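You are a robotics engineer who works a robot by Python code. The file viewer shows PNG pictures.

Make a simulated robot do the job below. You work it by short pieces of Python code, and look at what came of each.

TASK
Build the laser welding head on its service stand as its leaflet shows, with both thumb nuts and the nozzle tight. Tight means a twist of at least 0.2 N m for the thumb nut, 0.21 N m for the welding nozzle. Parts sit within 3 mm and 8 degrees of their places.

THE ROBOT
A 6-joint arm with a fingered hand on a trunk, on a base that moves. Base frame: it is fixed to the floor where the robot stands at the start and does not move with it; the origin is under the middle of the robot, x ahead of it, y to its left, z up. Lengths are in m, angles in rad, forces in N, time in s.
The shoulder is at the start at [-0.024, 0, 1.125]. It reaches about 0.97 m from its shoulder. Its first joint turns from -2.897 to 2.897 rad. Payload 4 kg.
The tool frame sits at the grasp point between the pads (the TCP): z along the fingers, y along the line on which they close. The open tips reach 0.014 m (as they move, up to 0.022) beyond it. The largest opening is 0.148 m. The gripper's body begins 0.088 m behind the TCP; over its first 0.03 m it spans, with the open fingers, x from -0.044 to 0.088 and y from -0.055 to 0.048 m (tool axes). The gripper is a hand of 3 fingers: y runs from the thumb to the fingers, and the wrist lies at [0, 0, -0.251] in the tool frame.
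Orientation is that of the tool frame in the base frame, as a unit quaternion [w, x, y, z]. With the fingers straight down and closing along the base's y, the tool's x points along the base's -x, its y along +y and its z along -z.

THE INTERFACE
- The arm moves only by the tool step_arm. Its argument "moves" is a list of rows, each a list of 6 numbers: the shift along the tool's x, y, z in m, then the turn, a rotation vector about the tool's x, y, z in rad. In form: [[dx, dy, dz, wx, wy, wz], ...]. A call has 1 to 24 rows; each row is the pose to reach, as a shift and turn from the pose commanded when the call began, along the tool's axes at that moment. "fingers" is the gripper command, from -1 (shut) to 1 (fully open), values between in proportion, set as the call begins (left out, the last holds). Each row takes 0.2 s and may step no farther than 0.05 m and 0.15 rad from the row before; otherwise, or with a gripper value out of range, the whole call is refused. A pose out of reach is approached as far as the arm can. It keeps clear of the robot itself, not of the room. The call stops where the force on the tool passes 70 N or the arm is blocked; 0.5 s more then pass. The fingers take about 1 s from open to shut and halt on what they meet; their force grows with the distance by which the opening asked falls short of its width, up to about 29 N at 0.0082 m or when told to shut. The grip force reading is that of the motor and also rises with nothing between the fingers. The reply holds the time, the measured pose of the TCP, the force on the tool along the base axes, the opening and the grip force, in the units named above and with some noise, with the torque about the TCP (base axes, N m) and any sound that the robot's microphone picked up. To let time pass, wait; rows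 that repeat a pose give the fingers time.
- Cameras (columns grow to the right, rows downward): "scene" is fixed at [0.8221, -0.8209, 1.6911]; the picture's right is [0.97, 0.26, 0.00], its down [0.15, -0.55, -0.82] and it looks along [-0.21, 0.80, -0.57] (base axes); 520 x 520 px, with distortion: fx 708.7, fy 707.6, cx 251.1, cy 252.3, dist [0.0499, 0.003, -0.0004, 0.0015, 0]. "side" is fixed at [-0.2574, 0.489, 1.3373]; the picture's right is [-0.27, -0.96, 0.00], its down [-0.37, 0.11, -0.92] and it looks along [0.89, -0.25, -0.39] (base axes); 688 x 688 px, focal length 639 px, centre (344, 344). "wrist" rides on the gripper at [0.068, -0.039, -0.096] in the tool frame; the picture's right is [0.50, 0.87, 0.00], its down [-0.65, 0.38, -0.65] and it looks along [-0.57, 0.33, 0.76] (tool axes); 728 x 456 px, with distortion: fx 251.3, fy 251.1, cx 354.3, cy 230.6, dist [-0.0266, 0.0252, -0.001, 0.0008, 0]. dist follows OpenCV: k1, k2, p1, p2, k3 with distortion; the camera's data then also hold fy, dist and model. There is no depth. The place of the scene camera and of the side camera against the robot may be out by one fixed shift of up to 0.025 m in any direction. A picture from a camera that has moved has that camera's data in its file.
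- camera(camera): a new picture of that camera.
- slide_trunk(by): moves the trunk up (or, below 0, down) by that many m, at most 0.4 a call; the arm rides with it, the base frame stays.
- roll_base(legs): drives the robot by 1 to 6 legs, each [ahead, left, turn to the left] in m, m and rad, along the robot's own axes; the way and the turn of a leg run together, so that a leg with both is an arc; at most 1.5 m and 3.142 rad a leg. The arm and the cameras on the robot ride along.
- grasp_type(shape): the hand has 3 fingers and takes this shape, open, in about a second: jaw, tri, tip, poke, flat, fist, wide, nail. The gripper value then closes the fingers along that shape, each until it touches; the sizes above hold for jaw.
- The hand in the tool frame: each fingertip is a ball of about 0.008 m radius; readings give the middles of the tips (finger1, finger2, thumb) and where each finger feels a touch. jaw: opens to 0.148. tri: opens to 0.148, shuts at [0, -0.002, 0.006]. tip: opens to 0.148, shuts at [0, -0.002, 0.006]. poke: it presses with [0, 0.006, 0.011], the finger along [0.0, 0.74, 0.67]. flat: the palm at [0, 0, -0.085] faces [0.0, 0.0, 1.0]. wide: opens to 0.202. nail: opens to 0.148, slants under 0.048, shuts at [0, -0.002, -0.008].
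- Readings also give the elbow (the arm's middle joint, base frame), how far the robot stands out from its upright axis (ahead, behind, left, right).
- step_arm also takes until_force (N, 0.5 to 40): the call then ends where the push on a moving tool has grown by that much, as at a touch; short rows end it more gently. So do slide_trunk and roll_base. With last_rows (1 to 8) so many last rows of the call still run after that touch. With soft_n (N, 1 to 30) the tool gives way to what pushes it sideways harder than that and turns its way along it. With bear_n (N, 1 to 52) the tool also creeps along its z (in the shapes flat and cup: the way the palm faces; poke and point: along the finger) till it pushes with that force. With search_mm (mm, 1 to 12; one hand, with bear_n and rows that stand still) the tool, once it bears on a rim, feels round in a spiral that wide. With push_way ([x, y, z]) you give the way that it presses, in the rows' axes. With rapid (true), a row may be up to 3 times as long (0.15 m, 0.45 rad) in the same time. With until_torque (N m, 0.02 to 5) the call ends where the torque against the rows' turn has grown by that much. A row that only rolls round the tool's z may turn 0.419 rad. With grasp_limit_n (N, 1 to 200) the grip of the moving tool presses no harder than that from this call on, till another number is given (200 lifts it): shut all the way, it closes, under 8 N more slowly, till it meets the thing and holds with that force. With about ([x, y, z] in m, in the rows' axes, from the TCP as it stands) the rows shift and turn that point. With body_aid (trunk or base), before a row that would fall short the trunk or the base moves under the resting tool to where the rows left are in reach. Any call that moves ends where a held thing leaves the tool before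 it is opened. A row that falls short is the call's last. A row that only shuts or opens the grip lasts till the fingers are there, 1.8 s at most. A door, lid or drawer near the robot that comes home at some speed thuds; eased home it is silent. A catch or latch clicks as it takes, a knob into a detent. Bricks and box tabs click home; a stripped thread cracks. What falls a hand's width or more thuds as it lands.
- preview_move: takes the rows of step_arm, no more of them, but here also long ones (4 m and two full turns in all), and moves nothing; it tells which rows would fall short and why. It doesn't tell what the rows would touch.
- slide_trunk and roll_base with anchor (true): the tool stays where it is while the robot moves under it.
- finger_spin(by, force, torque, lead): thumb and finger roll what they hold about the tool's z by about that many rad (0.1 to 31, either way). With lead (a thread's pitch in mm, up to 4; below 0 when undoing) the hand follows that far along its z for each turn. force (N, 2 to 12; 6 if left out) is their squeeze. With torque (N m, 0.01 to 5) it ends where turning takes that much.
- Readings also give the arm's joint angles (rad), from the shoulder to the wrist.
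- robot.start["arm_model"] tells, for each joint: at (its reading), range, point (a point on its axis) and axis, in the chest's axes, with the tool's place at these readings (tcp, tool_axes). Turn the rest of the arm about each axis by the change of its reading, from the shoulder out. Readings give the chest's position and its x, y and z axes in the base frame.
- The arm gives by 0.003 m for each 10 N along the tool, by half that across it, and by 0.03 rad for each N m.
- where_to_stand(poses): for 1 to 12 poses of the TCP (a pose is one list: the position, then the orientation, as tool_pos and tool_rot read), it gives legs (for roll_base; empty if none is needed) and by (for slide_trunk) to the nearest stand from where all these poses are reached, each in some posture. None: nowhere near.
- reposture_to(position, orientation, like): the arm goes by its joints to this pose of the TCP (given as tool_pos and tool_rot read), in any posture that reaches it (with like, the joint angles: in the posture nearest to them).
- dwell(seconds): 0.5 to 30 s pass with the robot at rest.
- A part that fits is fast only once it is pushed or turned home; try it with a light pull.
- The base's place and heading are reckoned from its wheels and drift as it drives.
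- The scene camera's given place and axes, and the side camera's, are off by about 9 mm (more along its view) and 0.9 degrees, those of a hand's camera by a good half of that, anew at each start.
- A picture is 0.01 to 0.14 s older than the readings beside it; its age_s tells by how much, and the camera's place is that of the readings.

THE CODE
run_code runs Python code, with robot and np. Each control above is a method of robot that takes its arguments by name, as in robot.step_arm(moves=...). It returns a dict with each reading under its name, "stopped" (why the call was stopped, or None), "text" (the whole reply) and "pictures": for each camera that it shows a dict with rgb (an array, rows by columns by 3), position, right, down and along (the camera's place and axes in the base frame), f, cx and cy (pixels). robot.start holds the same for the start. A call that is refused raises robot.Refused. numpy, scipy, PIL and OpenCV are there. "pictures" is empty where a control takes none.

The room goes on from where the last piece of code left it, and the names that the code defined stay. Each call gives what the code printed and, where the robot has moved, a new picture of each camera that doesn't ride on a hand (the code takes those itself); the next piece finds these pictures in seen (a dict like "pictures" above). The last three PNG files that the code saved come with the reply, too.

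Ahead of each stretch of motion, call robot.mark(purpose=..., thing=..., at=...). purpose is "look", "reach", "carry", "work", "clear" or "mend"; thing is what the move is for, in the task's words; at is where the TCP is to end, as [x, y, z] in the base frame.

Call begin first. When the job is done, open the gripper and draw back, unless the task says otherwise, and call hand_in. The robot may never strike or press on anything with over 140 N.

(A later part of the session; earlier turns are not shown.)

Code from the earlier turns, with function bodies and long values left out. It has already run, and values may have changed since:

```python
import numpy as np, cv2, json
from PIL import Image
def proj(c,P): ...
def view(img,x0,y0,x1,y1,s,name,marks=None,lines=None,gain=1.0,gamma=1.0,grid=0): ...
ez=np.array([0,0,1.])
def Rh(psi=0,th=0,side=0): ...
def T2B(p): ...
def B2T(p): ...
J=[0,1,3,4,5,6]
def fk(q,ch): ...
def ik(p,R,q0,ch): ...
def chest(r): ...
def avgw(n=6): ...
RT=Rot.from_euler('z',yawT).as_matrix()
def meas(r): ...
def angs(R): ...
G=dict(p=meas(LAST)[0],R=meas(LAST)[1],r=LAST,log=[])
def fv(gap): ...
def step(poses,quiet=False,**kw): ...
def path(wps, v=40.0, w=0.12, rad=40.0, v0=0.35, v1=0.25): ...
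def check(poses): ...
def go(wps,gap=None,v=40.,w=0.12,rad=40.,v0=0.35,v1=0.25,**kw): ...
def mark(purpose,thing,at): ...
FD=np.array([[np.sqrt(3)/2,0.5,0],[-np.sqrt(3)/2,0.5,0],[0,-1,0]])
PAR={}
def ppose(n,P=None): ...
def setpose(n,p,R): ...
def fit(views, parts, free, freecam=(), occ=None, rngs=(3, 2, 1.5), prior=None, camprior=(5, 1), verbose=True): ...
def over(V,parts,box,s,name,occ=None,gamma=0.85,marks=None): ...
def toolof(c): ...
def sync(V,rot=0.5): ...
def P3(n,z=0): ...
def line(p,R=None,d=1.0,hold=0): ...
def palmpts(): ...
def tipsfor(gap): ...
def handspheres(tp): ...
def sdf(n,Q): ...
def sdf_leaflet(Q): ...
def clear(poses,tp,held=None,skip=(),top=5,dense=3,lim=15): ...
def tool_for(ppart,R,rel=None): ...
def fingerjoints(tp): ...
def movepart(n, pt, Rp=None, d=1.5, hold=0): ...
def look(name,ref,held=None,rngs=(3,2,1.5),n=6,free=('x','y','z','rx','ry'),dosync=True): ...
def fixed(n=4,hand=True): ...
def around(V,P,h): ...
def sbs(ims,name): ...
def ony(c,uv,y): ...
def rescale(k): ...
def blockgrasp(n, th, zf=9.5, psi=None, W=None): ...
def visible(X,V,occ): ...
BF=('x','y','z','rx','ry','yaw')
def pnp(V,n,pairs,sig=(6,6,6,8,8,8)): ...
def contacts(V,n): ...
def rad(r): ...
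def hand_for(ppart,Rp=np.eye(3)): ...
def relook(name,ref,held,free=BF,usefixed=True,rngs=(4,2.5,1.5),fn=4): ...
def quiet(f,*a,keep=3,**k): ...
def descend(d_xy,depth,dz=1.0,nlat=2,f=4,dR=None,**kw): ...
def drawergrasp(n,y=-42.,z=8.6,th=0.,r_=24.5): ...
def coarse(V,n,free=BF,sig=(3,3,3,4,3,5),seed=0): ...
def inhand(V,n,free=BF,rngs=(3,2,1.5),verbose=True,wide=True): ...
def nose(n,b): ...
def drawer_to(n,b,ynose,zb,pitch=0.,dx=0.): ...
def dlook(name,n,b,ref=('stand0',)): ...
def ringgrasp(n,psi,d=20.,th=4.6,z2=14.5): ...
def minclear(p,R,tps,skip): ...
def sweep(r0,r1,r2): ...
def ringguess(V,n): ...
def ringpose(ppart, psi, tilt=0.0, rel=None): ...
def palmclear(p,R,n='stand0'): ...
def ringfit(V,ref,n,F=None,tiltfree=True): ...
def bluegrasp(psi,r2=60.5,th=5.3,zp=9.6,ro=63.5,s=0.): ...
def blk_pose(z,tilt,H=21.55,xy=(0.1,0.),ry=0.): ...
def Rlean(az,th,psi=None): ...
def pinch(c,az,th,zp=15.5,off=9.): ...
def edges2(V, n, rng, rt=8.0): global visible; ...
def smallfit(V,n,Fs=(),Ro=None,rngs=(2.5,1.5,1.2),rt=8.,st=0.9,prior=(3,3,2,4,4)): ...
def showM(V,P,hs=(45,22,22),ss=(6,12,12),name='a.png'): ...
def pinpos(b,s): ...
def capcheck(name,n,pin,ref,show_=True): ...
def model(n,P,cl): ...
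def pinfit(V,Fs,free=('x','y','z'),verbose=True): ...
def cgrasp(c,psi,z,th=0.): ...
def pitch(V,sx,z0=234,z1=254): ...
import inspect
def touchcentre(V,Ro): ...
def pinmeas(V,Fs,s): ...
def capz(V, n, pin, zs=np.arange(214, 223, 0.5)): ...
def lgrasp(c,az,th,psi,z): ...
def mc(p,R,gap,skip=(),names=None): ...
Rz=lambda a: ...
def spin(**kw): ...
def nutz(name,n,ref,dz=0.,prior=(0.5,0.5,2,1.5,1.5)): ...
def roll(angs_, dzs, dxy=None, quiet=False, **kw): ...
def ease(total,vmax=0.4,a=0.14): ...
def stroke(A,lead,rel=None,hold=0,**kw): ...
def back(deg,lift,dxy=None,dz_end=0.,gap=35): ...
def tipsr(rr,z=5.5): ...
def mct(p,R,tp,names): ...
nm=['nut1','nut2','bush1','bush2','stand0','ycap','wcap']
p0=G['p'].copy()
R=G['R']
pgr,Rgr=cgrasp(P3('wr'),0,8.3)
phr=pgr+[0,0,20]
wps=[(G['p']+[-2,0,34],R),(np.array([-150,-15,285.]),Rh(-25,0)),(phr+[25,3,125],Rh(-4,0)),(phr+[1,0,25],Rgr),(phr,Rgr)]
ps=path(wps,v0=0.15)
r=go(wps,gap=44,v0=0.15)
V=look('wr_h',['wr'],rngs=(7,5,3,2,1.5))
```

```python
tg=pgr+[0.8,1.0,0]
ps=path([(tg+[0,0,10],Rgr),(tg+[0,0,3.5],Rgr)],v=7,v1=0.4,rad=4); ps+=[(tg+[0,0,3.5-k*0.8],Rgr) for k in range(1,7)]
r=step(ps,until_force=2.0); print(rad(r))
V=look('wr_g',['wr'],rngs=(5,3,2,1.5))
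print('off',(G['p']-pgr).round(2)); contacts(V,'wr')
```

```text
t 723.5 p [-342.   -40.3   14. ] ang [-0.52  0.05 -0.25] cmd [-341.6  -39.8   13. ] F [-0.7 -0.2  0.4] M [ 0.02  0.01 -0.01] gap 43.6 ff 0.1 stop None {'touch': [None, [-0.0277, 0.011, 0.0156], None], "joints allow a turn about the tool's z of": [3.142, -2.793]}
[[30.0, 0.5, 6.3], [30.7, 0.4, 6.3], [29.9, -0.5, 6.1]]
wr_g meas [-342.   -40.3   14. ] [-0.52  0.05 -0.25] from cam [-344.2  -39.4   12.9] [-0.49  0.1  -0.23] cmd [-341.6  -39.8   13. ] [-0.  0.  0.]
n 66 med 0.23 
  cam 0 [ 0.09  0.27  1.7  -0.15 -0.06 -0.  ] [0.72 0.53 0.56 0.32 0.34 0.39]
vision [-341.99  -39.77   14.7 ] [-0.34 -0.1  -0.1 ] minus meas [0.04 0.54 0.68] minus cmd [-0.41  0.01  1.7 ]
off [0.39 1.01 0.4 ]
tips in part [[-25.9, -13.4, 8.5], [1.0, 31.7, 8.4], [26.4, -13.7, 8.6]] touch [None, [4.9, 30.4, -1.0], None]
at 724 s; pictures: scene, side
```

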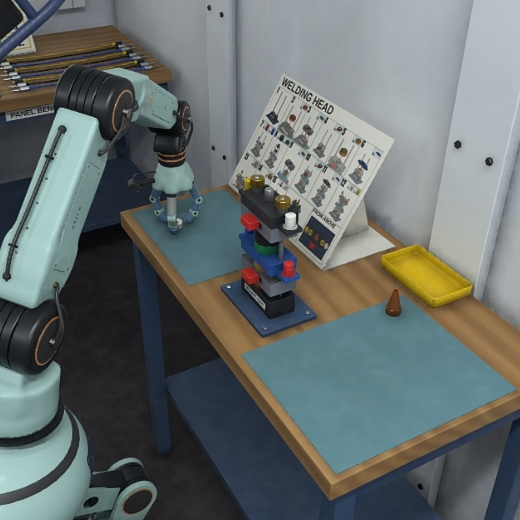

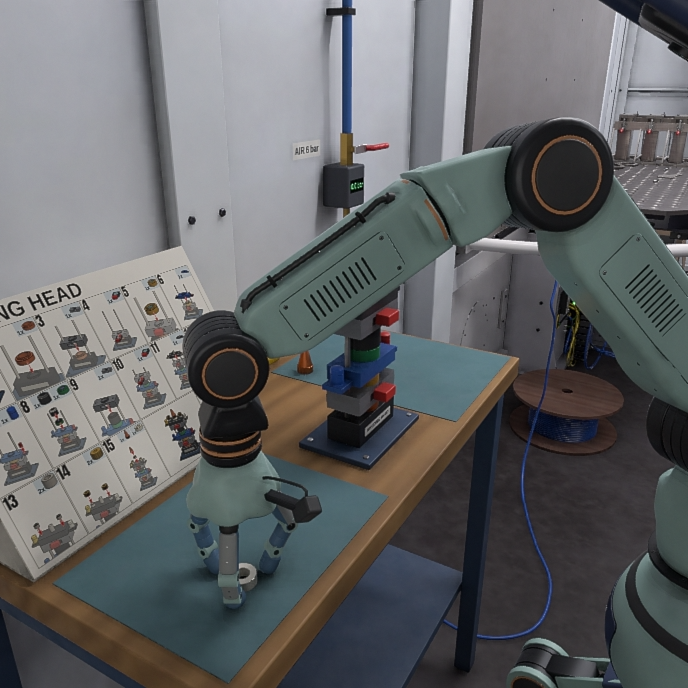

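```python
p0=G['p'].copy(); R=G['R']
ps=[(p0+[-0.3,-0.8,-0.3],R)]+[(p0+[-0.3,-0.8,-0.9],R)]*4
r=step(ps,fingers=fv(24),grasp_limit_n=6); print(rad(r))
V=look('wr_c',['wr'],rngs=(3,2,1.5))
smallfit(V,'wr',[],prior=(2,2,0.5,3,3)); contacts(V,'wr'); showM(V,P3('wr')+[0,0,6],hs=(55,),ss=(7,))
```

```text
t 725.3 p [-343.5  -42.2   12.6] ang [-0.52 -0.02 -0.16] cmd [-342.3  -40.6   13.8] F [0.2 0.6 1.5] M [ 0.01 -0.03  0.  ] gap 29.2 ff 6.3 stop None {'mean force': [1.08, 0.12, 1.58], 'touch': [[0.0126, 0.0084, 0.0064], [-0.0144, 0.0078, 0.0064], [0.0004, -0.0157, 0.0062]], "joints allow a turn about the tool's z of": [3.142, -2.793]}
[[20.1, 0.6, 5.6], [22.1, -0.2, 4.8], [22.7, -0.2, 5.1]]
wr_c meas [-343.5  -42.2   12.6] [-0.52 -0.02 -0.16] from cam [-344.1  -39.9   13.4] [-0.49  0.07 -0.27] cmd [-342.3  -40.6   13.8] [-0.34 -0.02 -0.13]
n 39 med 0.16 
  cam 0 [ 0.09 -0.17 -0.03 -0.12 -0.02 -0.  ] [0.75 0.56 0.73 0.35 0.36 0.39]
vision [-342.78  -41.14   13.32] [-0.46 -0.11 -0.17] minus meas [0.72 1.1  0.69] minus cmd [-0.48 -0.57 -0.48]
wr pts [44] [-342.43  -40.12   -0.57    1.17    0.53] sd [0.13 0.34 0.36 0.65 0.87] rel [ 0.37  1.05 13.88]
tips in part [[-18.2, -10.2, 8.4], [-0.5, 21.2, 8.6], [19.2, -12.2, 9.2]] touch [[-14.1, -7.5, 7.6], [0.1, 15.5, 7.1], [12.9, -9.2, 8.0]]
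at 725 s; pictures: scene, side, a.png
```

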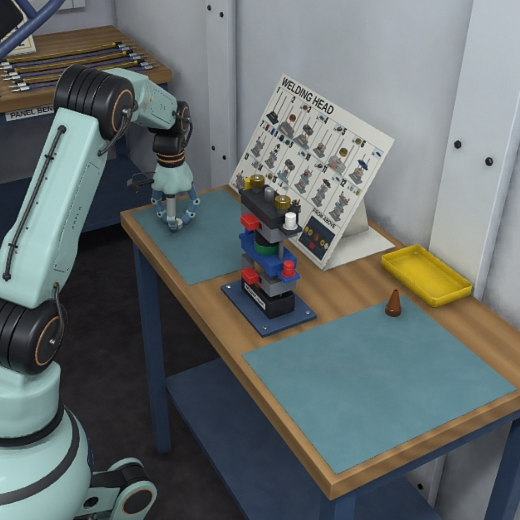

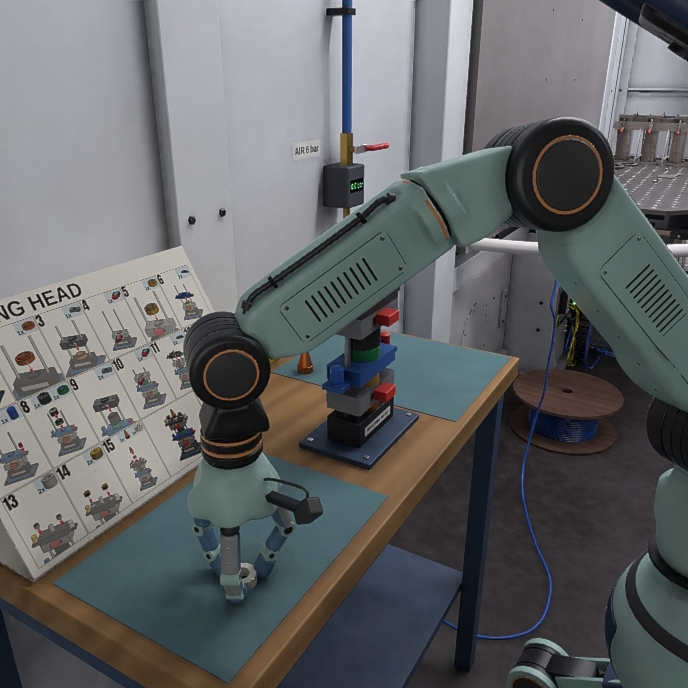

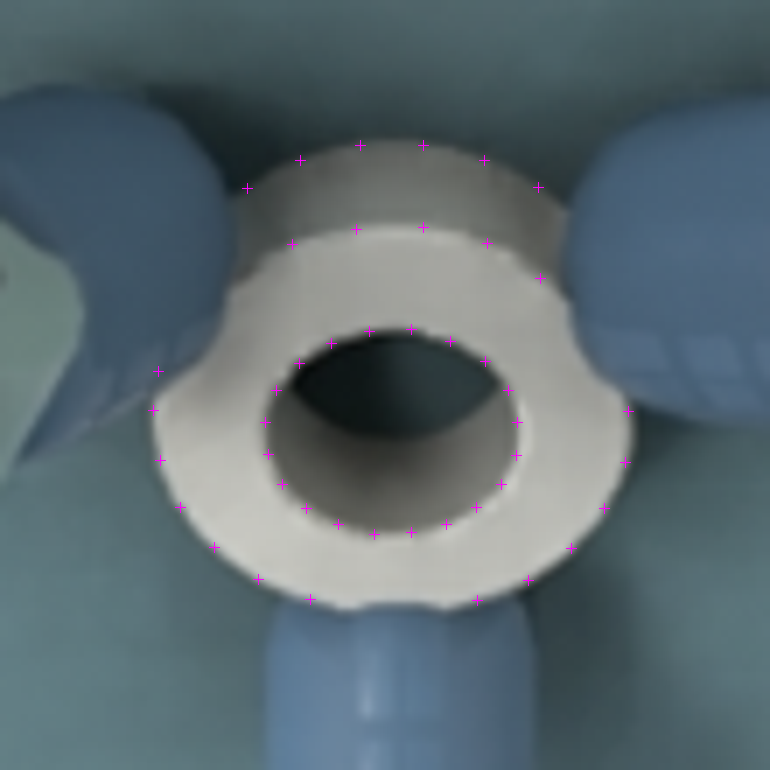

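```python
PAR['wring.Ri']=8.55
G['rel']=(G['rel'][0],G['R'].T@np.eye(3))
stud=np.array([0,0,207.8+21.5+22.7])
ph,Rhh=hand_for(stud+[0,0,6.5],Rz(0.4)); ph=ph+[-1.0,-1.0,0]; print(ph,angs(Rhh))
mark('carry','white ring',ph+[0,0,-28])
r=step([(G['p']+[0,0,z],G['R']) for z in (2,6,13,21)],fingers=fv(22),grasp_limit_n=7); print(rad(r))
assert sum(t is not None for t in r.get('touch',[]))==3
wps=[(np.array([-332,-40,110.]),Rhh),(np.array([-170,-25,300.]),Rhh),(ph+[-22,-4,30],Rhh),(ph,Rhh)]
ps=path(wps,v=38,rad=40); tp=np.array(G['r']['fingertips'])*1000
print(len(ps),clear(ps[1:],tp,held='wr',top=8,lim=25))
r=go(wps,v=38,rad=40,v0=0.4,v1=0.2); print(rad(r))
refS=['stand0','g1','dr2','bl','tp','ycap','wcap','nut2','nut1','bush1','bush2','rcap','bcap']
V=look('wr_hov',refS,rngs=(6,4,2.5,1.5)); G['F']=fixed(6)
fit([(V,refS)]+[(F,['tp']) for F in G['F']],None,['tp.'+a for a in BF],freecam=[0],rngs=(2,1.5),camprior=(2,0.4)); sync(V)
pp,Rp=ppose('tp'); stud=pp+Rp@[0,0,44.2]; print('stud',stud)
p,R=toolof(V['cam']); setpose('wr',p+R@G['rel'][0],R@G['rel'][1])
smallfit(V,'wr',G['F'],prior=(1,1,1,3,3),rngs=(3,2,1.5,1.2)); showM(V,P3('wr')+[0,0,0],hs=(55,26,26),ss=(5,10,10)); contacts(V,'wr'); print('off',P3('wr')-stud)
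```

```text
[ -1.3316  -2.0326 272.3827] [-0.05 -0.05 -0.18]
 t 726.5 p [-344.7  -41.6   33.2] ang [-0.52 -0.02 -0.16] cmd [-342.8  -41.1   34.3] F [-0.1  0.3 -0.9] M [-0.03 -0.   -0.02] gap 30.3 ff 7.1 stop None {'touch': [[0.012, 0.0076, 0.0057], [-0.0136, 0.0079, 0.005], [0.0001, -0.0165, 0.0051]], "joints allow a turn about the tool's z of": [3.142, -2.793]}
[[20.1, -0.4, 5.1], [22.1, -0.2, 4.8], [22.7, -0.2, 5.1]]
16 HELD-tp 9.1@14; t1-tp 11.3@14; t0-nut2 12.0@14; t2-nut1 12.1@14; t2-tp 12.7@14; t0-tp 12.8@14; HELD-nut2 14.0@13; d0-nut2 14.1@14
 t 730.2 p [ -4.3  -0.1 270.2] ang [-0.05 -0.14 -0.39] cmd [ -1.3  -2.  272.4] F [-1.  -0.6  0.1] M [-0.01  0.01  0.01] gap 30.3 ff 5.1 stop None {'touch': [[0.0114, 0.0072, 0.0043], [-0.0141, 0.0085, 0.0055], [-0.0003, -0.0158, 0.0049]], "joints allow a turn about the tool's z of": [4.014, -1.92]}
[[19.0, -1.3, 5.3], [22.1, -0.2, 4.8], [22.7, -0.2, 5.1]]
wr_hov meas [ -4.3  -0.1 270.2] [-0.05 -0.14 -0.39] from cam [ -3.3   0.1 269.7] [ 0.03  0.03 -0.38] cmd [ -1.3  -2.  272.4] [-0.05 -0.05 -0.18]
n 377 med 0.33 
  cam 0 [-2.91  0.36  0.99 -0.15 -0.2   0.44] [0.23 0.13 0.19 0.03 0.05 0.05]
vision [ -5.45  -1.1  272.21] [ 0.41 -0.21 -0.12] minus meas [-1.16 -1.04  1.99] minus cmd [-4.12  0.94 -0.17]
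n 628 med 0.2 tp.x=-0.61(0.12) tp.y=-0.34(0.10) tp.z=207.39(0.13) tp.rx=-0.01(0.26) tp.ry=-0.35(0.10) tp.yaw=0.07(0.09)
  cam 0 [-0.01 -0.27 -1.39  0.06  0.04 -0.09] [0.23 0.15 0.19 0.03 0.06 0.06]
vision [ -5.42  -1.27 270.9 ] [ 0.32 -0.15 -0.17] minus meas [-1.13 -1.21  0.68] minus cmd [-4.09  0.77 -1.48]
stud [ -0.8817  -0.3297 251.586 ]
wr pts [41, 27, 39] [ -4.39  -0.33 256.84   0.05  -0.58] sd [0.13 0.16 0.16 0.47 0.69] rel [ 1.08  0.97 14.05]
tips in part [[-16.9, -11.4, 9.0], [-1.0, 21.1, 9.2], [18.7, -12.3, 8.7]] touch [[-12.9, -7.1, 9.9], [-1.2, 15.5, 8.5], [12.8, -8.7, 9.0]]
off [-3.5095  0.0035  5.2557]
at 730 s; pictures: scene, side, a.png
```

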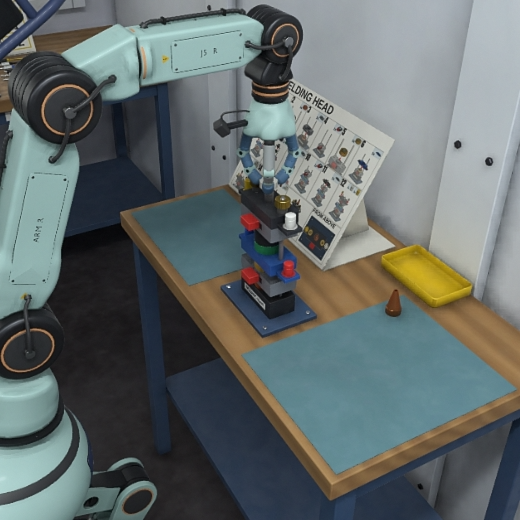

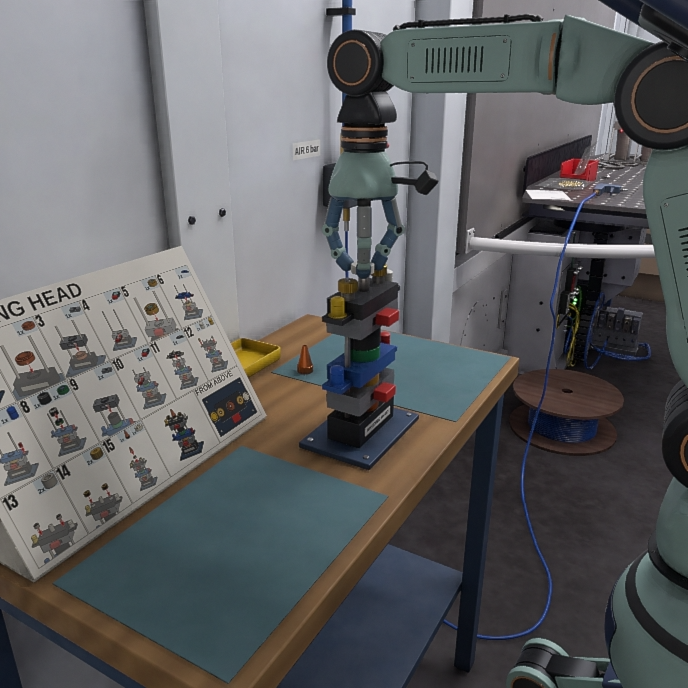

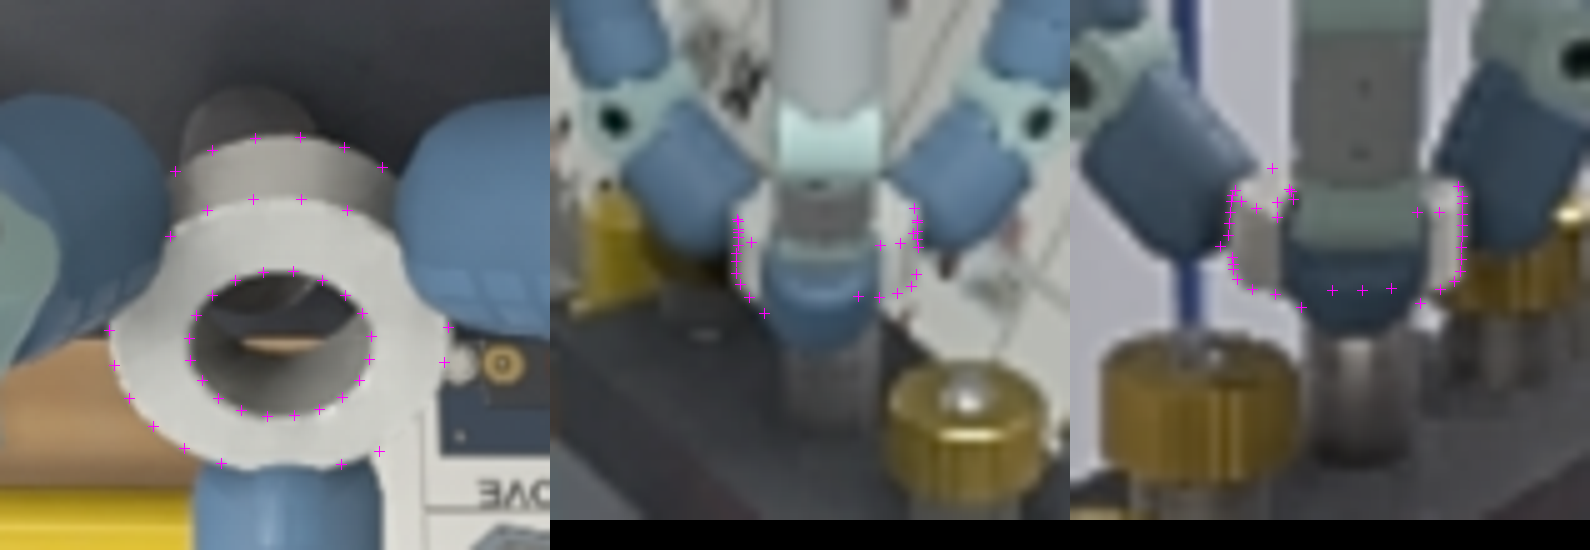

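```python
pp,Rp=ppose('wr'); tgt=pp+(stud+[0.2,0,0]-pp)*[0.7,0.7,0]; tgt[2]=stud[2]+2.3
r=step(movepart('wr',tgt,None,d=1.8,hold=1),until_force=3)
V=look('wr_h2',refS,rngs=(5,3,2,1.5)); G['F']=fixed(6)
p,R=toolof(V['cam']); setpose('wr',p+R@G['rel'][0],R@G['rel'][1])
smallfit(V,'wr',G['F'],prior=(1,1,1,2,2),rngs=(2.5,1.5,1.2)); showM(V,P3('wr')+[0,0,0],hs=(55,26,26),ss=(5,10,10)); print('off',P3('wr')-stud)
```

```text
t 731.2 p [ -0.8  -0.1 267.9] ang [-0.05 -0.11 -0.23] cmd [ -2.8  -1.3 267.9] F [-0.2 -0.2 -0.2] M [-0.06 -0.01  0.01] gap 29.7 ff 4.7 stop None {'touch': [[0.0123, 0.0079, 0.0052], [-0.0138, 0.0078, 0.0048], [0.0, -0.0155, 0.0046]], "joints allow a turn about the tool's z of": [4.014, -1.92]}
wr_h2 meas [ -0.8  -0.1 267.9] [-0.05 -0.11 -0.23] from cam [  0.3  -0.9 268.6] [ 0.03  0.07 -0.21] cmd [ -2.8  -1.3 267.9] [ 0.15 -0.1  -0.24]
n 353 med 0.23 
  cam 0 [-0.59  0.04  1.94 -0.03 -0.2   0.25] [0.24 0.12 0.15 0.03 0.07 0.04]
vision [ -2.38  -0.98 269.97] [ 0.29 -0.08 -0.03] minus meas [-1.56 -0.9   2.05] minus cmd [0.45 0.29 2.03]
wr pts [43, 30, 36] [ -1.58   0.07 255.71   0.31   0.33] sd [0.14 0.2  0.19 0.51 0.73] rel [ 0.81  1.06 14.26]
off [-0.7002  0.3958  4.1245]
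at 731 s; pictures: scene, side, a.png
```

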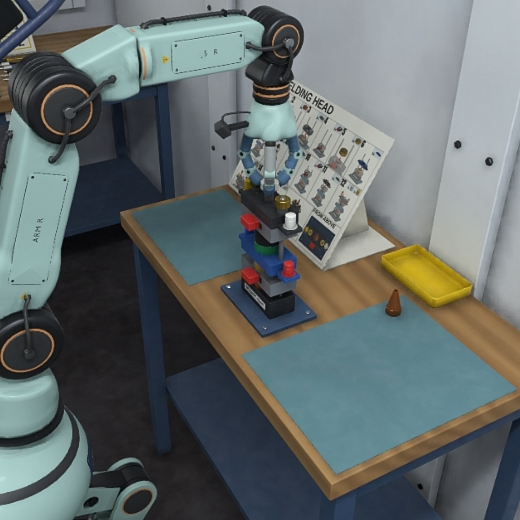

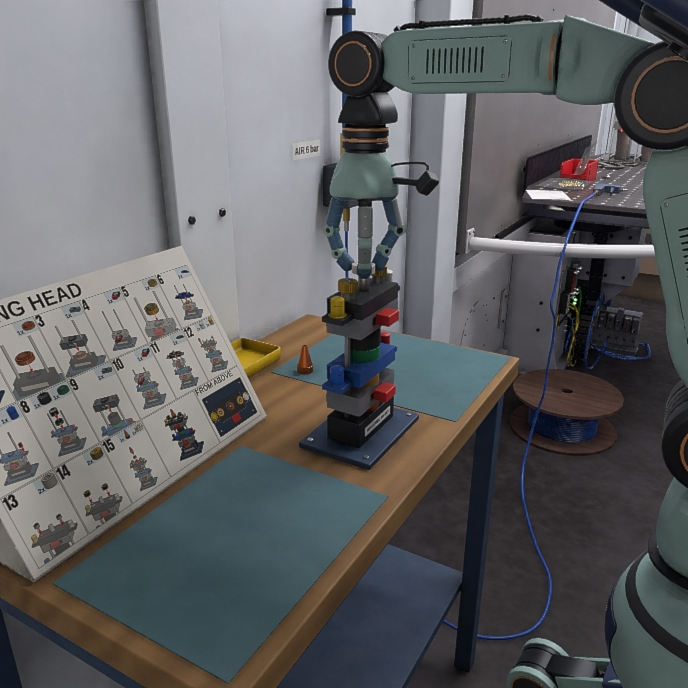

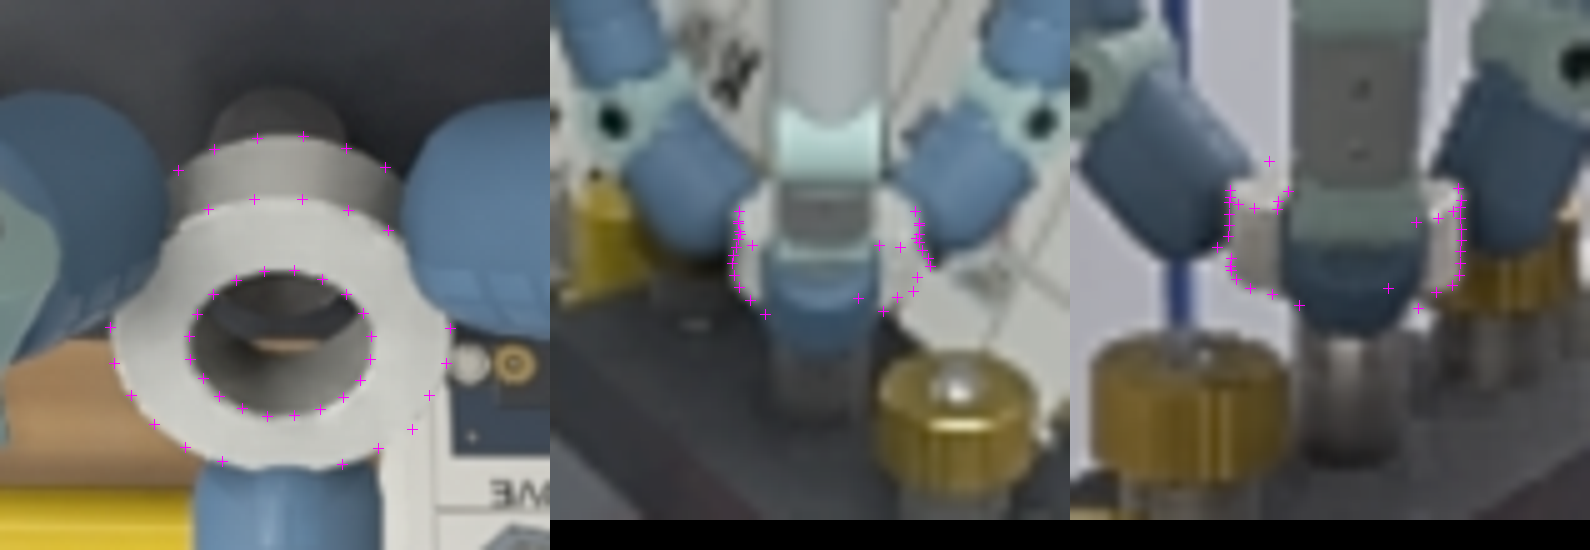

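```python
p0=G['p'].copy(); R=G['R']; d=np.array([0.4,-0.3,0])
zs=[0.6,1.5,2.4,3.3,4.2,5.2,6.4,8,10.5,13,15.5,18,20,21.5,23,24.2]
r=step([(p0+d+[0,0,-z],R) for z in zs],until_force=2.5); print(rad(r))
V=look('wr_d',refS,rngs=(5,3,2,1.5)); G['F']=fixed(6)
p,R=toolof(V['cam']); setpose('wr',p+R@G['rel'][0],R@G['rel'][1])
smallfit(V,'wr',G['F'],prior=(1,1,1,2,2),rngs=(2.5,1.5,1.2)); showM(V,P3('wr')+[0,0,5],hs=(70,30,30),ss=(4,9,9)); print('off',P3('wr')-stud+[0,0,22.7])
```

```text
t 734.9 p [  1.   -0.5 245.2] ang [-0.05 -0.11 -0.23] cmd [ -2.   -1.3 245.8] F [-0.4 -2.3  0.2] M [ 0.01 -0.02 -0.03] gap 28.3 ff 4.7 stop None {'touch': [[0.0118, 0.007, 0.005], [-0.0135, 0.0074, 0.0041], [0.0001, -0.0158, 0.0057]], "joints allow a turn about the tool's z of": [4.014, -1.92]}
[[18.3, -0.9, 4.7], [20.8, 0.6, 5.2], [21.4, -0.4, 4.5]]
wr_d meas [  1.   -0.5 245.2] [-0.05 -0.11 -0.23] from cam [ -1.2   0.2 244.6] [ 0.05  0.06 -0.27] cmd [ -2.   -1.3 245.8] [ 0.16 -0.06 -0.13]
n 307 med 0.26 
  cam 0 [-0.74 -0.33  1.26  0.03 -0.25  0.11] [0.2  0.13 0.16 0.03 0.06 0.04]
vision [ -1.71  -1.09 246.73] [ 0.16 -0.01  0.04] minus meas [-2.73 -0.61  1.5 ] minus cmd [0.28 0.19 0.96]
wr pts [34, 23, 20] [ -0.98   0.07 232.33   0.73   1.06] sd [0.18 0.23 0.28 0.56 0.93] rel [ 0.72  1.17 14.4 ]
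off [-0.0995  0.4039  3.4451]
at 735 s; pictures: scene, side, a.png
```

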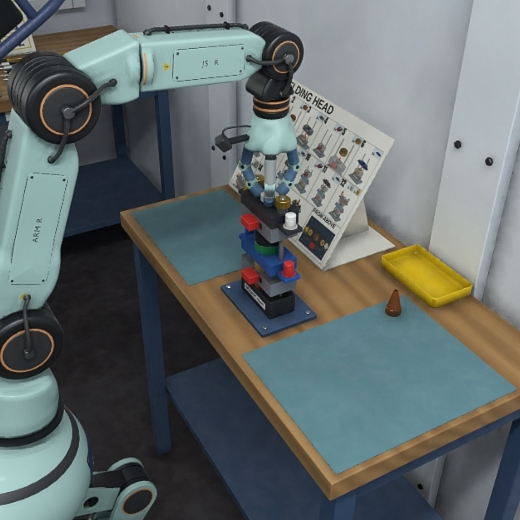

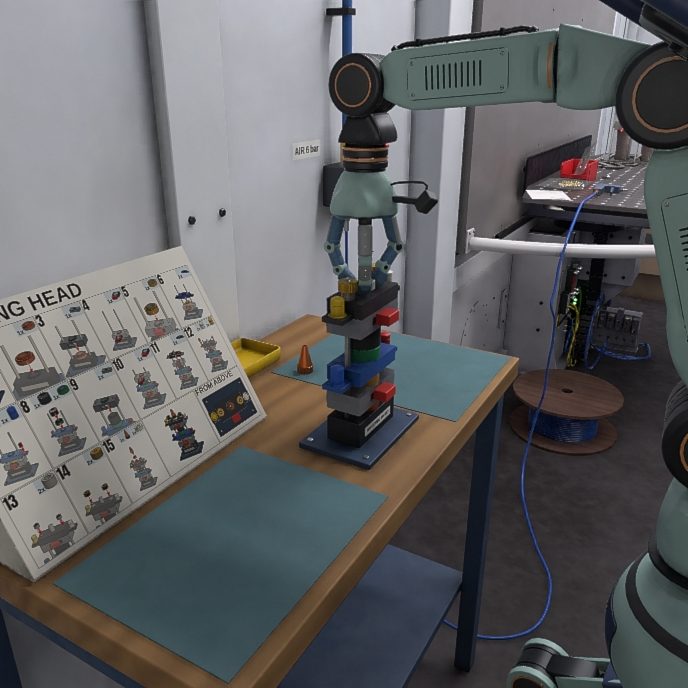

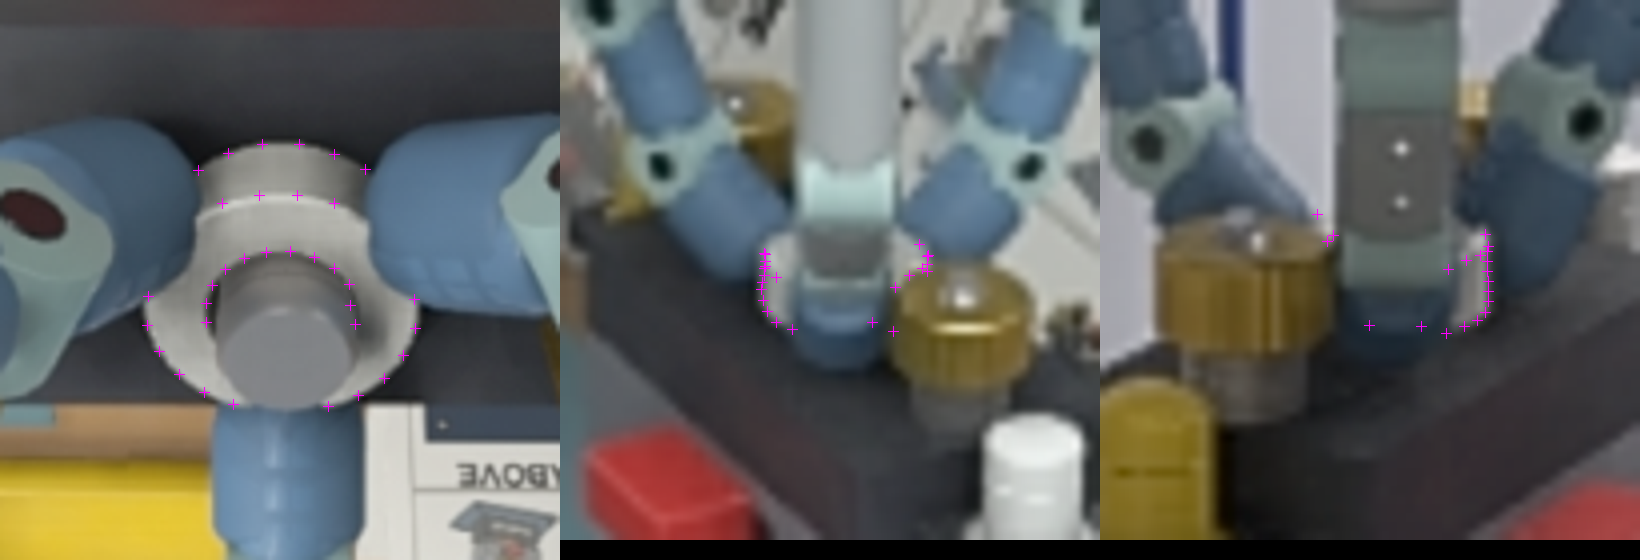

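```python
pgz,Rgz=cgrasp(P3('noz'),30,18.5); phz=pgz+[0,0,55]
p0=G['p'].copy(); R=G['R']
sv2=(G['p'].copy(),G['R'].copy()); G['p']=p0+[0,0,40]
wpz=[(np.array([90,90,295.]),Rh(10,0)),(phz+[0,-8,100],Rgz),(phz,Rgz)]
ps=path(wpz); G['p'],G['R']=sv2
print(check([(p0+[0,0,20],R)]+ps+[(pgz,Rgz)])); print(clear(ps,38,top=5,lim=25),'|',clear([(phz,Rgz),(pgz,Rgz)],38,top=5,lim=25))
r=step([(p0+[0,-0.6,-z],R) for z in (1.2,2.4)],until_force=3)
mark('clear','white ring',p0+[0,0,40])
r=step([(G['p'],R)]*4,fingers=fv(39),grasp_limit_n=200); print(rad(r)); G.pop('rel',None)
setpose('wr',[-0.8,-0.3,228.9],np.eye(3))
V=look('wr_rel',refS,rngs=(4,3,2,1.5)); G['F']=fixed(6); V['r']=dict(V['r'],touch=[])
smallfit(V,'wr',G['F'],prior=(1,1,2,2,2),rngs=(2.5,1.5,1.2)); showM(V,P3('wr')+[0,0,5],hs=(70,30,30),ss=(4,9,9)); G.pop('rel')
```

```text
{'n': 15, 'err': np.float64(0.0), 'margin': array([2.68, 1.31, 0.36, 2.82, 0.21, 1.22]), 'q6': np.float64(1.34), 'dq': np.float64(0.16), 'end': array([ 0.17,  0.73,  0.86,  0.04,  1.34, -1.78])}
t2-stand0 16.2@0; t2-nut1 18.8@0; t0-tp 22.0@0; d2-stand0 22.1@0; t2-noz 22.7@12 | t2-noz 5.5@1; t0-noz 5.5@1; t1-noz 5.5@1; t0-mat 10.5@1; t1-mat 10.5@1
 t 735.6 p [  0.8  -0.1 243.6] ang [-0.05 -0.11 -0.23] cmd [ -1.7  -1.7 244.3] F [ 0.1 -0.1  0. ] M [-0.01 -0.02 -0.02] gap 28.3 ff 4.8 stop None {'touch': [[0.0124, 0.0072, 0.0049], [-0.0159, 0.0066, 0.0049], [-0.0001, -0.0164, 0.0046]], "joints allow a turn about the tool's z of": [4.014, -1.92]}
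 t 737.1 p [  0.9  -0.1 243.6] ang [-0.05 -0.11 -0.23] cmd [ -1.7  -1.7 244.3] F [-0.4 -0.2 -0.5] M [-0.01 -0.01  0.01] gap 39.8 ff 0.0 stop None {'mean force': [-0.34, 0.26, 0.05], "joints allow a turn about the tool's z of": [4.014, -1.92]}
[[27.9, -0.2, 5.6], [27.6, 0.4, 5.8], [27.1, 0.2, 5.6]]
wr_rel meas [  0.9  -0.1 243.6] [-0.05 -0.11 -0.23] from cam [  0.2  -0.7 242.2] [ 0.04 -0.06 -0.26] cmd [ -1.7  -1.7 244.3] [ 0.11 -0.02 -0.09]
n 343 med 0.23 
  cam 0 [-0.14  0.25  0.34  0.02 -0.01  0.21] [0.15 0.11 0.12 0.03 0.05 0.05]
vision [ -1.19  -0.89 244.14] [ 0.24 -0.05 -0.18] minus meas [-2.07 -0.83  0.51] minus cmd [ 0.51  0.8  -0.19]
wr pts [51, 21, 16] [ -0.32   0.2  229.69   1.84   0.06] sd [0.1  0.17 0.23 0.55 0.66] rel [ 0.92  1.1  14.45]
at 737 s; pictures: scene, side, a.png
```

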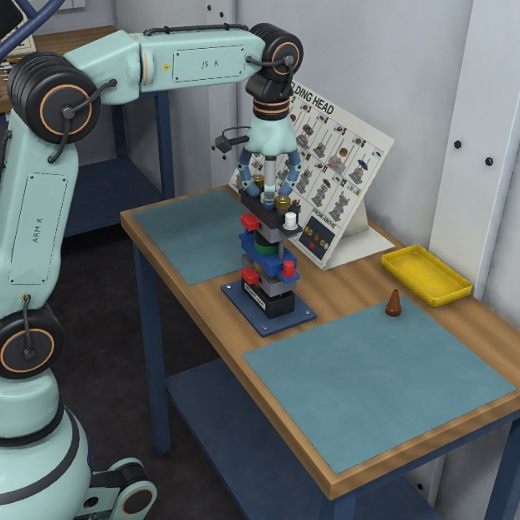

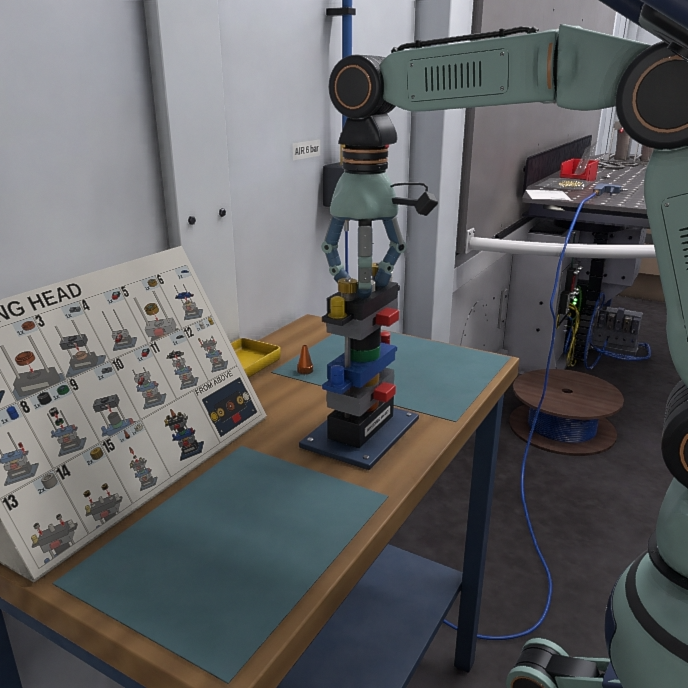

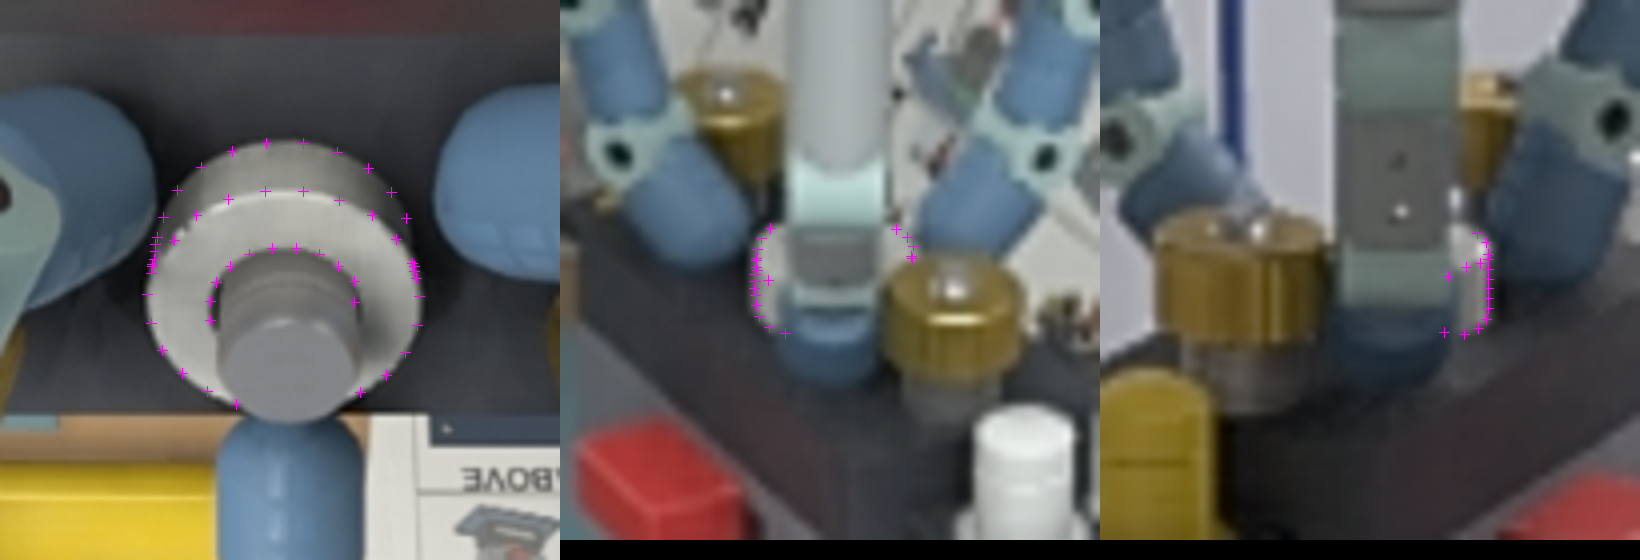

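```python
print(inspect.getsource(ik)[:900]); 
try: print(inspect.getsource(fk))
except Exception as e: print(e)
W=avgw(24); W=dict(V,img=W['rgb'])
view(W['img'],*around(W,[-0.8,-0.3,246],28),16,'a.png',gain=1.6)
```

```text
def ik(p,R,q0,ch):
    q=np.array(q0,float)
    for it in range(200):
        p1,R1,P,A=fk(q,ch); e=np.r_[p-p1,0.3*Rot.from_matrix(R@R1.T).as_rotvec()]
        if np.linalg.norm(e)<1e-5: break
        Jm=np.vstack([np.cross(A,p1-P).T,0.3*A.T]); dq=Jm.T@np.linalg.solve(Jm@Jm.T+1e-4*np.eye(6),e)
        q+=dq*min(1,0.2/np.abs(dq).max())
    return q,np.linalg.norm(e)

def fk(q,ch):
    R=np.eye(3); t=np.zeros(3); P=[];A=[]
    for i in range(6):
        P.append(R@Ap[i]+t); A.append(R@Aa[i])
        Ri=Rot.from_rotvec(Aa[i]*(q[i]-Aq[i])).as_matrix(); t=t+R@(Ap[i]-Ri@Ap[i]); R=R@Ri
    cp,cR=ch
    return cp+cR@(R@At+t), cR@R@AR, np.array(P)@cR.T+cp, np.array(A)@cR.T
at 737 s; pictures: a.png
```

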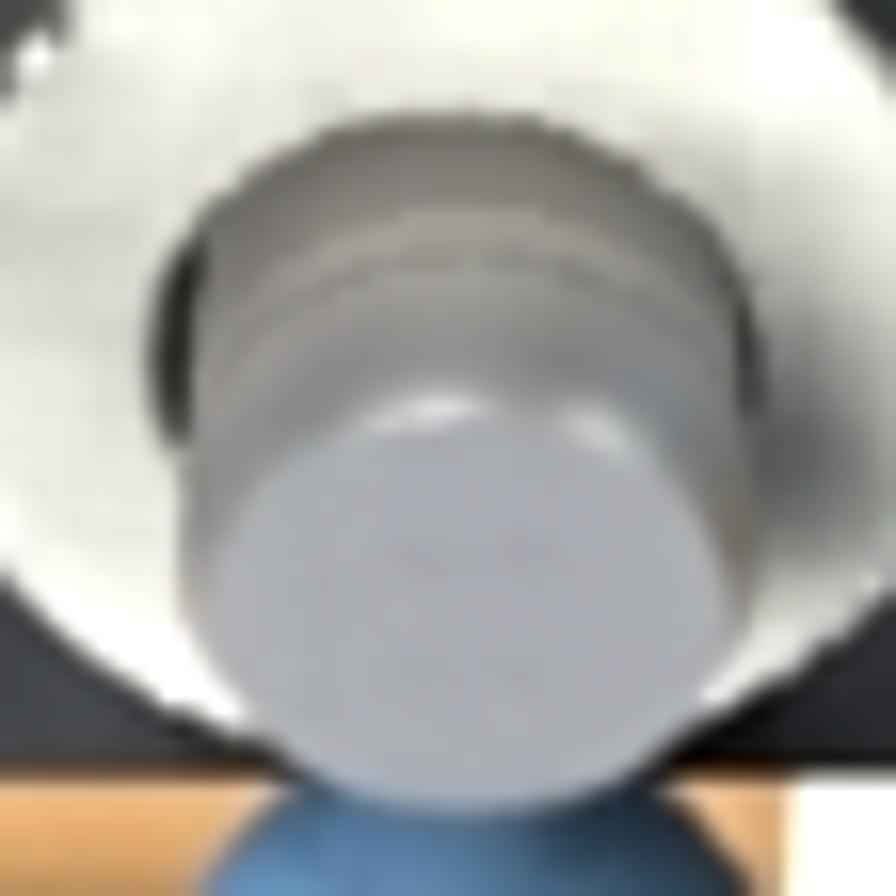

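```python
def armclear(p,R,q0=None):
    q=np.array(G['r']['joint angles'])[J] if q0 is None else q0; ch=chest(G['r']); q,e=ik(T2B(p),RT@R,q,ch); P=np.array([B2T(x) for x in fk(q,ch)[2]])
    el,wr_=P[2],P[4]; X=el+(wr_-el)*np.linspace(0,1,60)[:,None]
    d=min((round(float(sdf(n,X).min()),1),n) for n in ('stand0','tp','wcap','ycap','nut1','nut2'))
    return el.round(0),wr_.round(0),d,q.round(2)
print(armclear(pgz,Rgz))
print('earlier wcap',armclear(*lgrasp([136,40.6,0],0,11,30,16.8)))
print('earlier ycap',armclear(*pinch([-162.8,106.3,0],205,11.5,zp=16.8)))
print('earlier nut2',armclear(*cgrasp([-230,102,0],15,8.5)))
for th in (4,8): print(th,armclear(*lgrasp(P3('noz'),0,th,30,18.5)))
```

```text
(array([  70., -142.,  319.]), array([140., 196., 275.]), (62.3, 'nut1'), array([ 0.17,  0.73,  0.86,  0.04,  1.33, -1.78]))
earlier wcap (array([  70., -244.,  432.]), array([185.,  41., 269.]), (102.7, 'wcap'), array([ 0.33,  0.34,  1.63,  0.29,  1.06, -2.07]))
earlier ycap (array([ -74., -209.,  395.]), array([-217.,   81.,  267.]), (114.4, 'ycap'), array([-0.46,  0.49,  1.37, -0.33,  1.1 , -0.38]))
earlier nut2 (array([ -84., -193.,  376.]), array([-230.,  102.,  265.]), (116.2, 'ycap'), array([-0.47,  0.56,  1.25, -0.11,  1.14, -0.84]))
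4 (array([  79., -140.,  314.]), array([158., 196., 275.]), (66.7, 'wcap'), array([ 0.2 ,  0.75,  0.83,  0.11,  1.37, -1.82]))
8 (array([  87., -139.,  307.]), array([176., 196., 273.]), (69.3, 'wcap'), array([ 0.23,  0.77,  0.8 ,  0.19,  1.4 , -1.86]))
at 737 s; pictures: none, as the robot has not moved
```

```python
q=np.array(G['r']['joint angles'])[J]; P=np.array([B2T(x) for x in fk(q,chest(G['r']))[2]]); el,wr_=P[2],P[4]; print(P.round(0))
ims=[]
for F,box,s in zip(G['F'],((20,0,330,130),(310,30,688,180)),(3.2,2.6)):
    u=(wr_-el)/np.linalg.norm(wr_-el); v=np.cross(u,F['cam']['t']-(el+wr_)/2); v/=np.linalg.norm(v); print(v.round(2))
    L=[proj(F['cam'],np.array([el+v*o,wr_+v*o])) for o in (-50,-25,0,25,50)]
    ims.append(view(F['img'],*box,s,None,lines=L))
o=Image.new('RGB',(1000,ims[0].height+ims[1].height)); o.paste(ims[0],(0,0)); o.paste(ims[1],(0,ims[0].height)); o.save('a.png')
```

```text
[[  11. -498.  -33.]
 [  13. -463.  131.]
 [  14. -348.  490.]
 [  10. -234.  517.]
 [   1.   -1.  494.]
 [   1.   -1.  424.]]
[ 0.37  0.02 -0.93]
[ 0.02 -0.01  1.  ]
at 737 s; pictures: a.png
```

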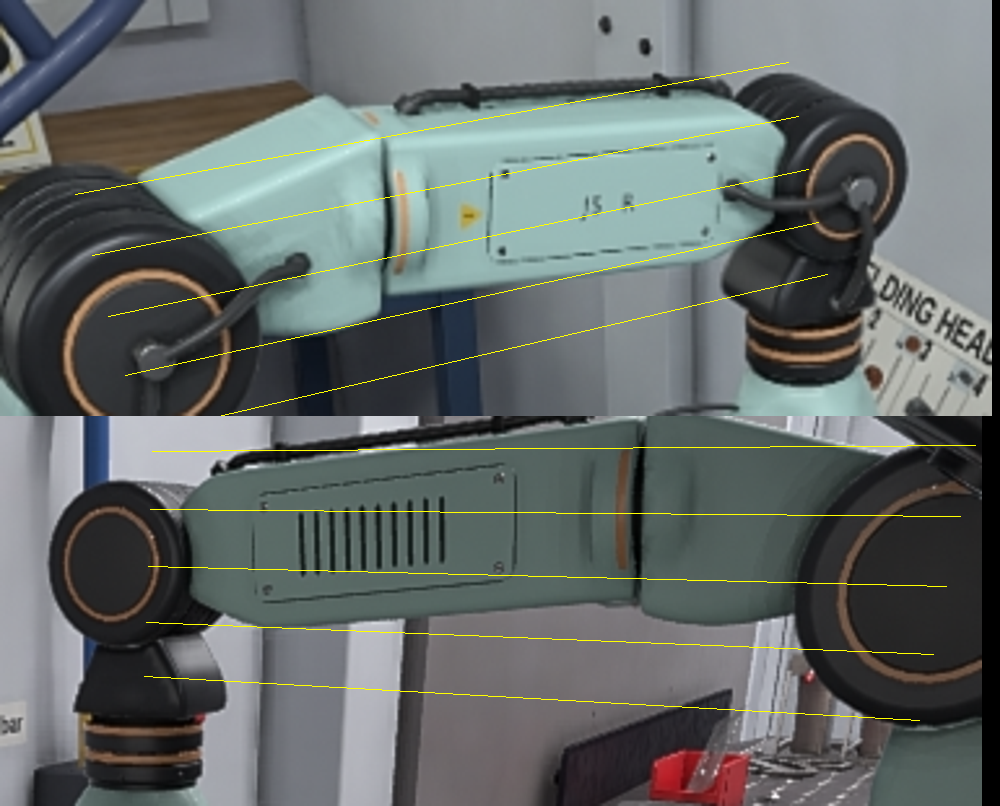

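```python
setpose('wr',[-0.5,0,229.2],np.eye(3))
p0=G['p'].copy(); R=G['R']
r=go([(p0+[0,-0.5,42],R)],v=16,v0=0.25,v1=0.8)
pgz,Rgz=cgrasp(P3('noz'),30,18.5); phz=pgz+[0,0,38]
mark('reach','welding nozzle',pgz)
wpz=[(np.array([90,90,298.]),Rh(10,0)),(phz+[0,-8,115],Rgz),(phz+[0,0,30],Rgz),(phz,Rgz)]
print(clear(path(wpz),38,top=5,lim=25))
r=go(wpz,gap=38,v0=0.5); print(rad(r))
V=look('noz_h',['noz'],rngs=(7,5,3,2,1.5))
over(V,['noz'],(120,0,620,456),2,'a.png')
```

```text
t 738.6 p [ -2.6  -1.7 284.2] ang [-0.05 -0.11 -0.23] cmd [ -1.2  -1.4 286.1] F [ 0.6  0.3 -0.6] M [0.01 0.01 0.  ] gap 39.8 ff 0.1 stop None {"joints allow a turn about the tool's z of": [4.014, -1.92]}
t2-noz 15.6@12; t0-noz 15.6@12; t1-noz 15.6@12; t2-stand0 16.1@0; t2-nut1 18.6@0
 t 741.6 p [141.9 194.7  62.8] ang [30.11 -0.07 -0.09] cmd [139.9 196.   62.5] F [ 1.1 -0.3  0.2] M [-0.01 -0.01 -0.01] gap 39.0 ff 0.0 stop None {"joints allow a turn about the tool's z of": [4.712, -1.222]}
[[27.4, -0.1, 5.9], [26.6, -0.6, 6.4], [27.1, 0.2, 5.6]]
noz_h meas [141.9 194.7  62.8] [30.11 -0.07 -0.09] from cam [141.9 193.9  61.7] [30.19 -0.07 -0.18] cmd [139.9 196.   62.5] [30.  0.  0.]
n 66 med 0.2 
  cam 0 [-0.08 -0.44 -0.68 -0.08  0.21  0.01] [0.73 0.84 0.6  0.29 0.23 0.39]
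vision [140.27 194.73  61.78] [30.12 -0.01 -0.32] minus meas [-1.64  0.02 -1.05] minus cmd [ 0.37 -1.25 -0.72]
at 742 s; pictures: scene, side, a.png
```

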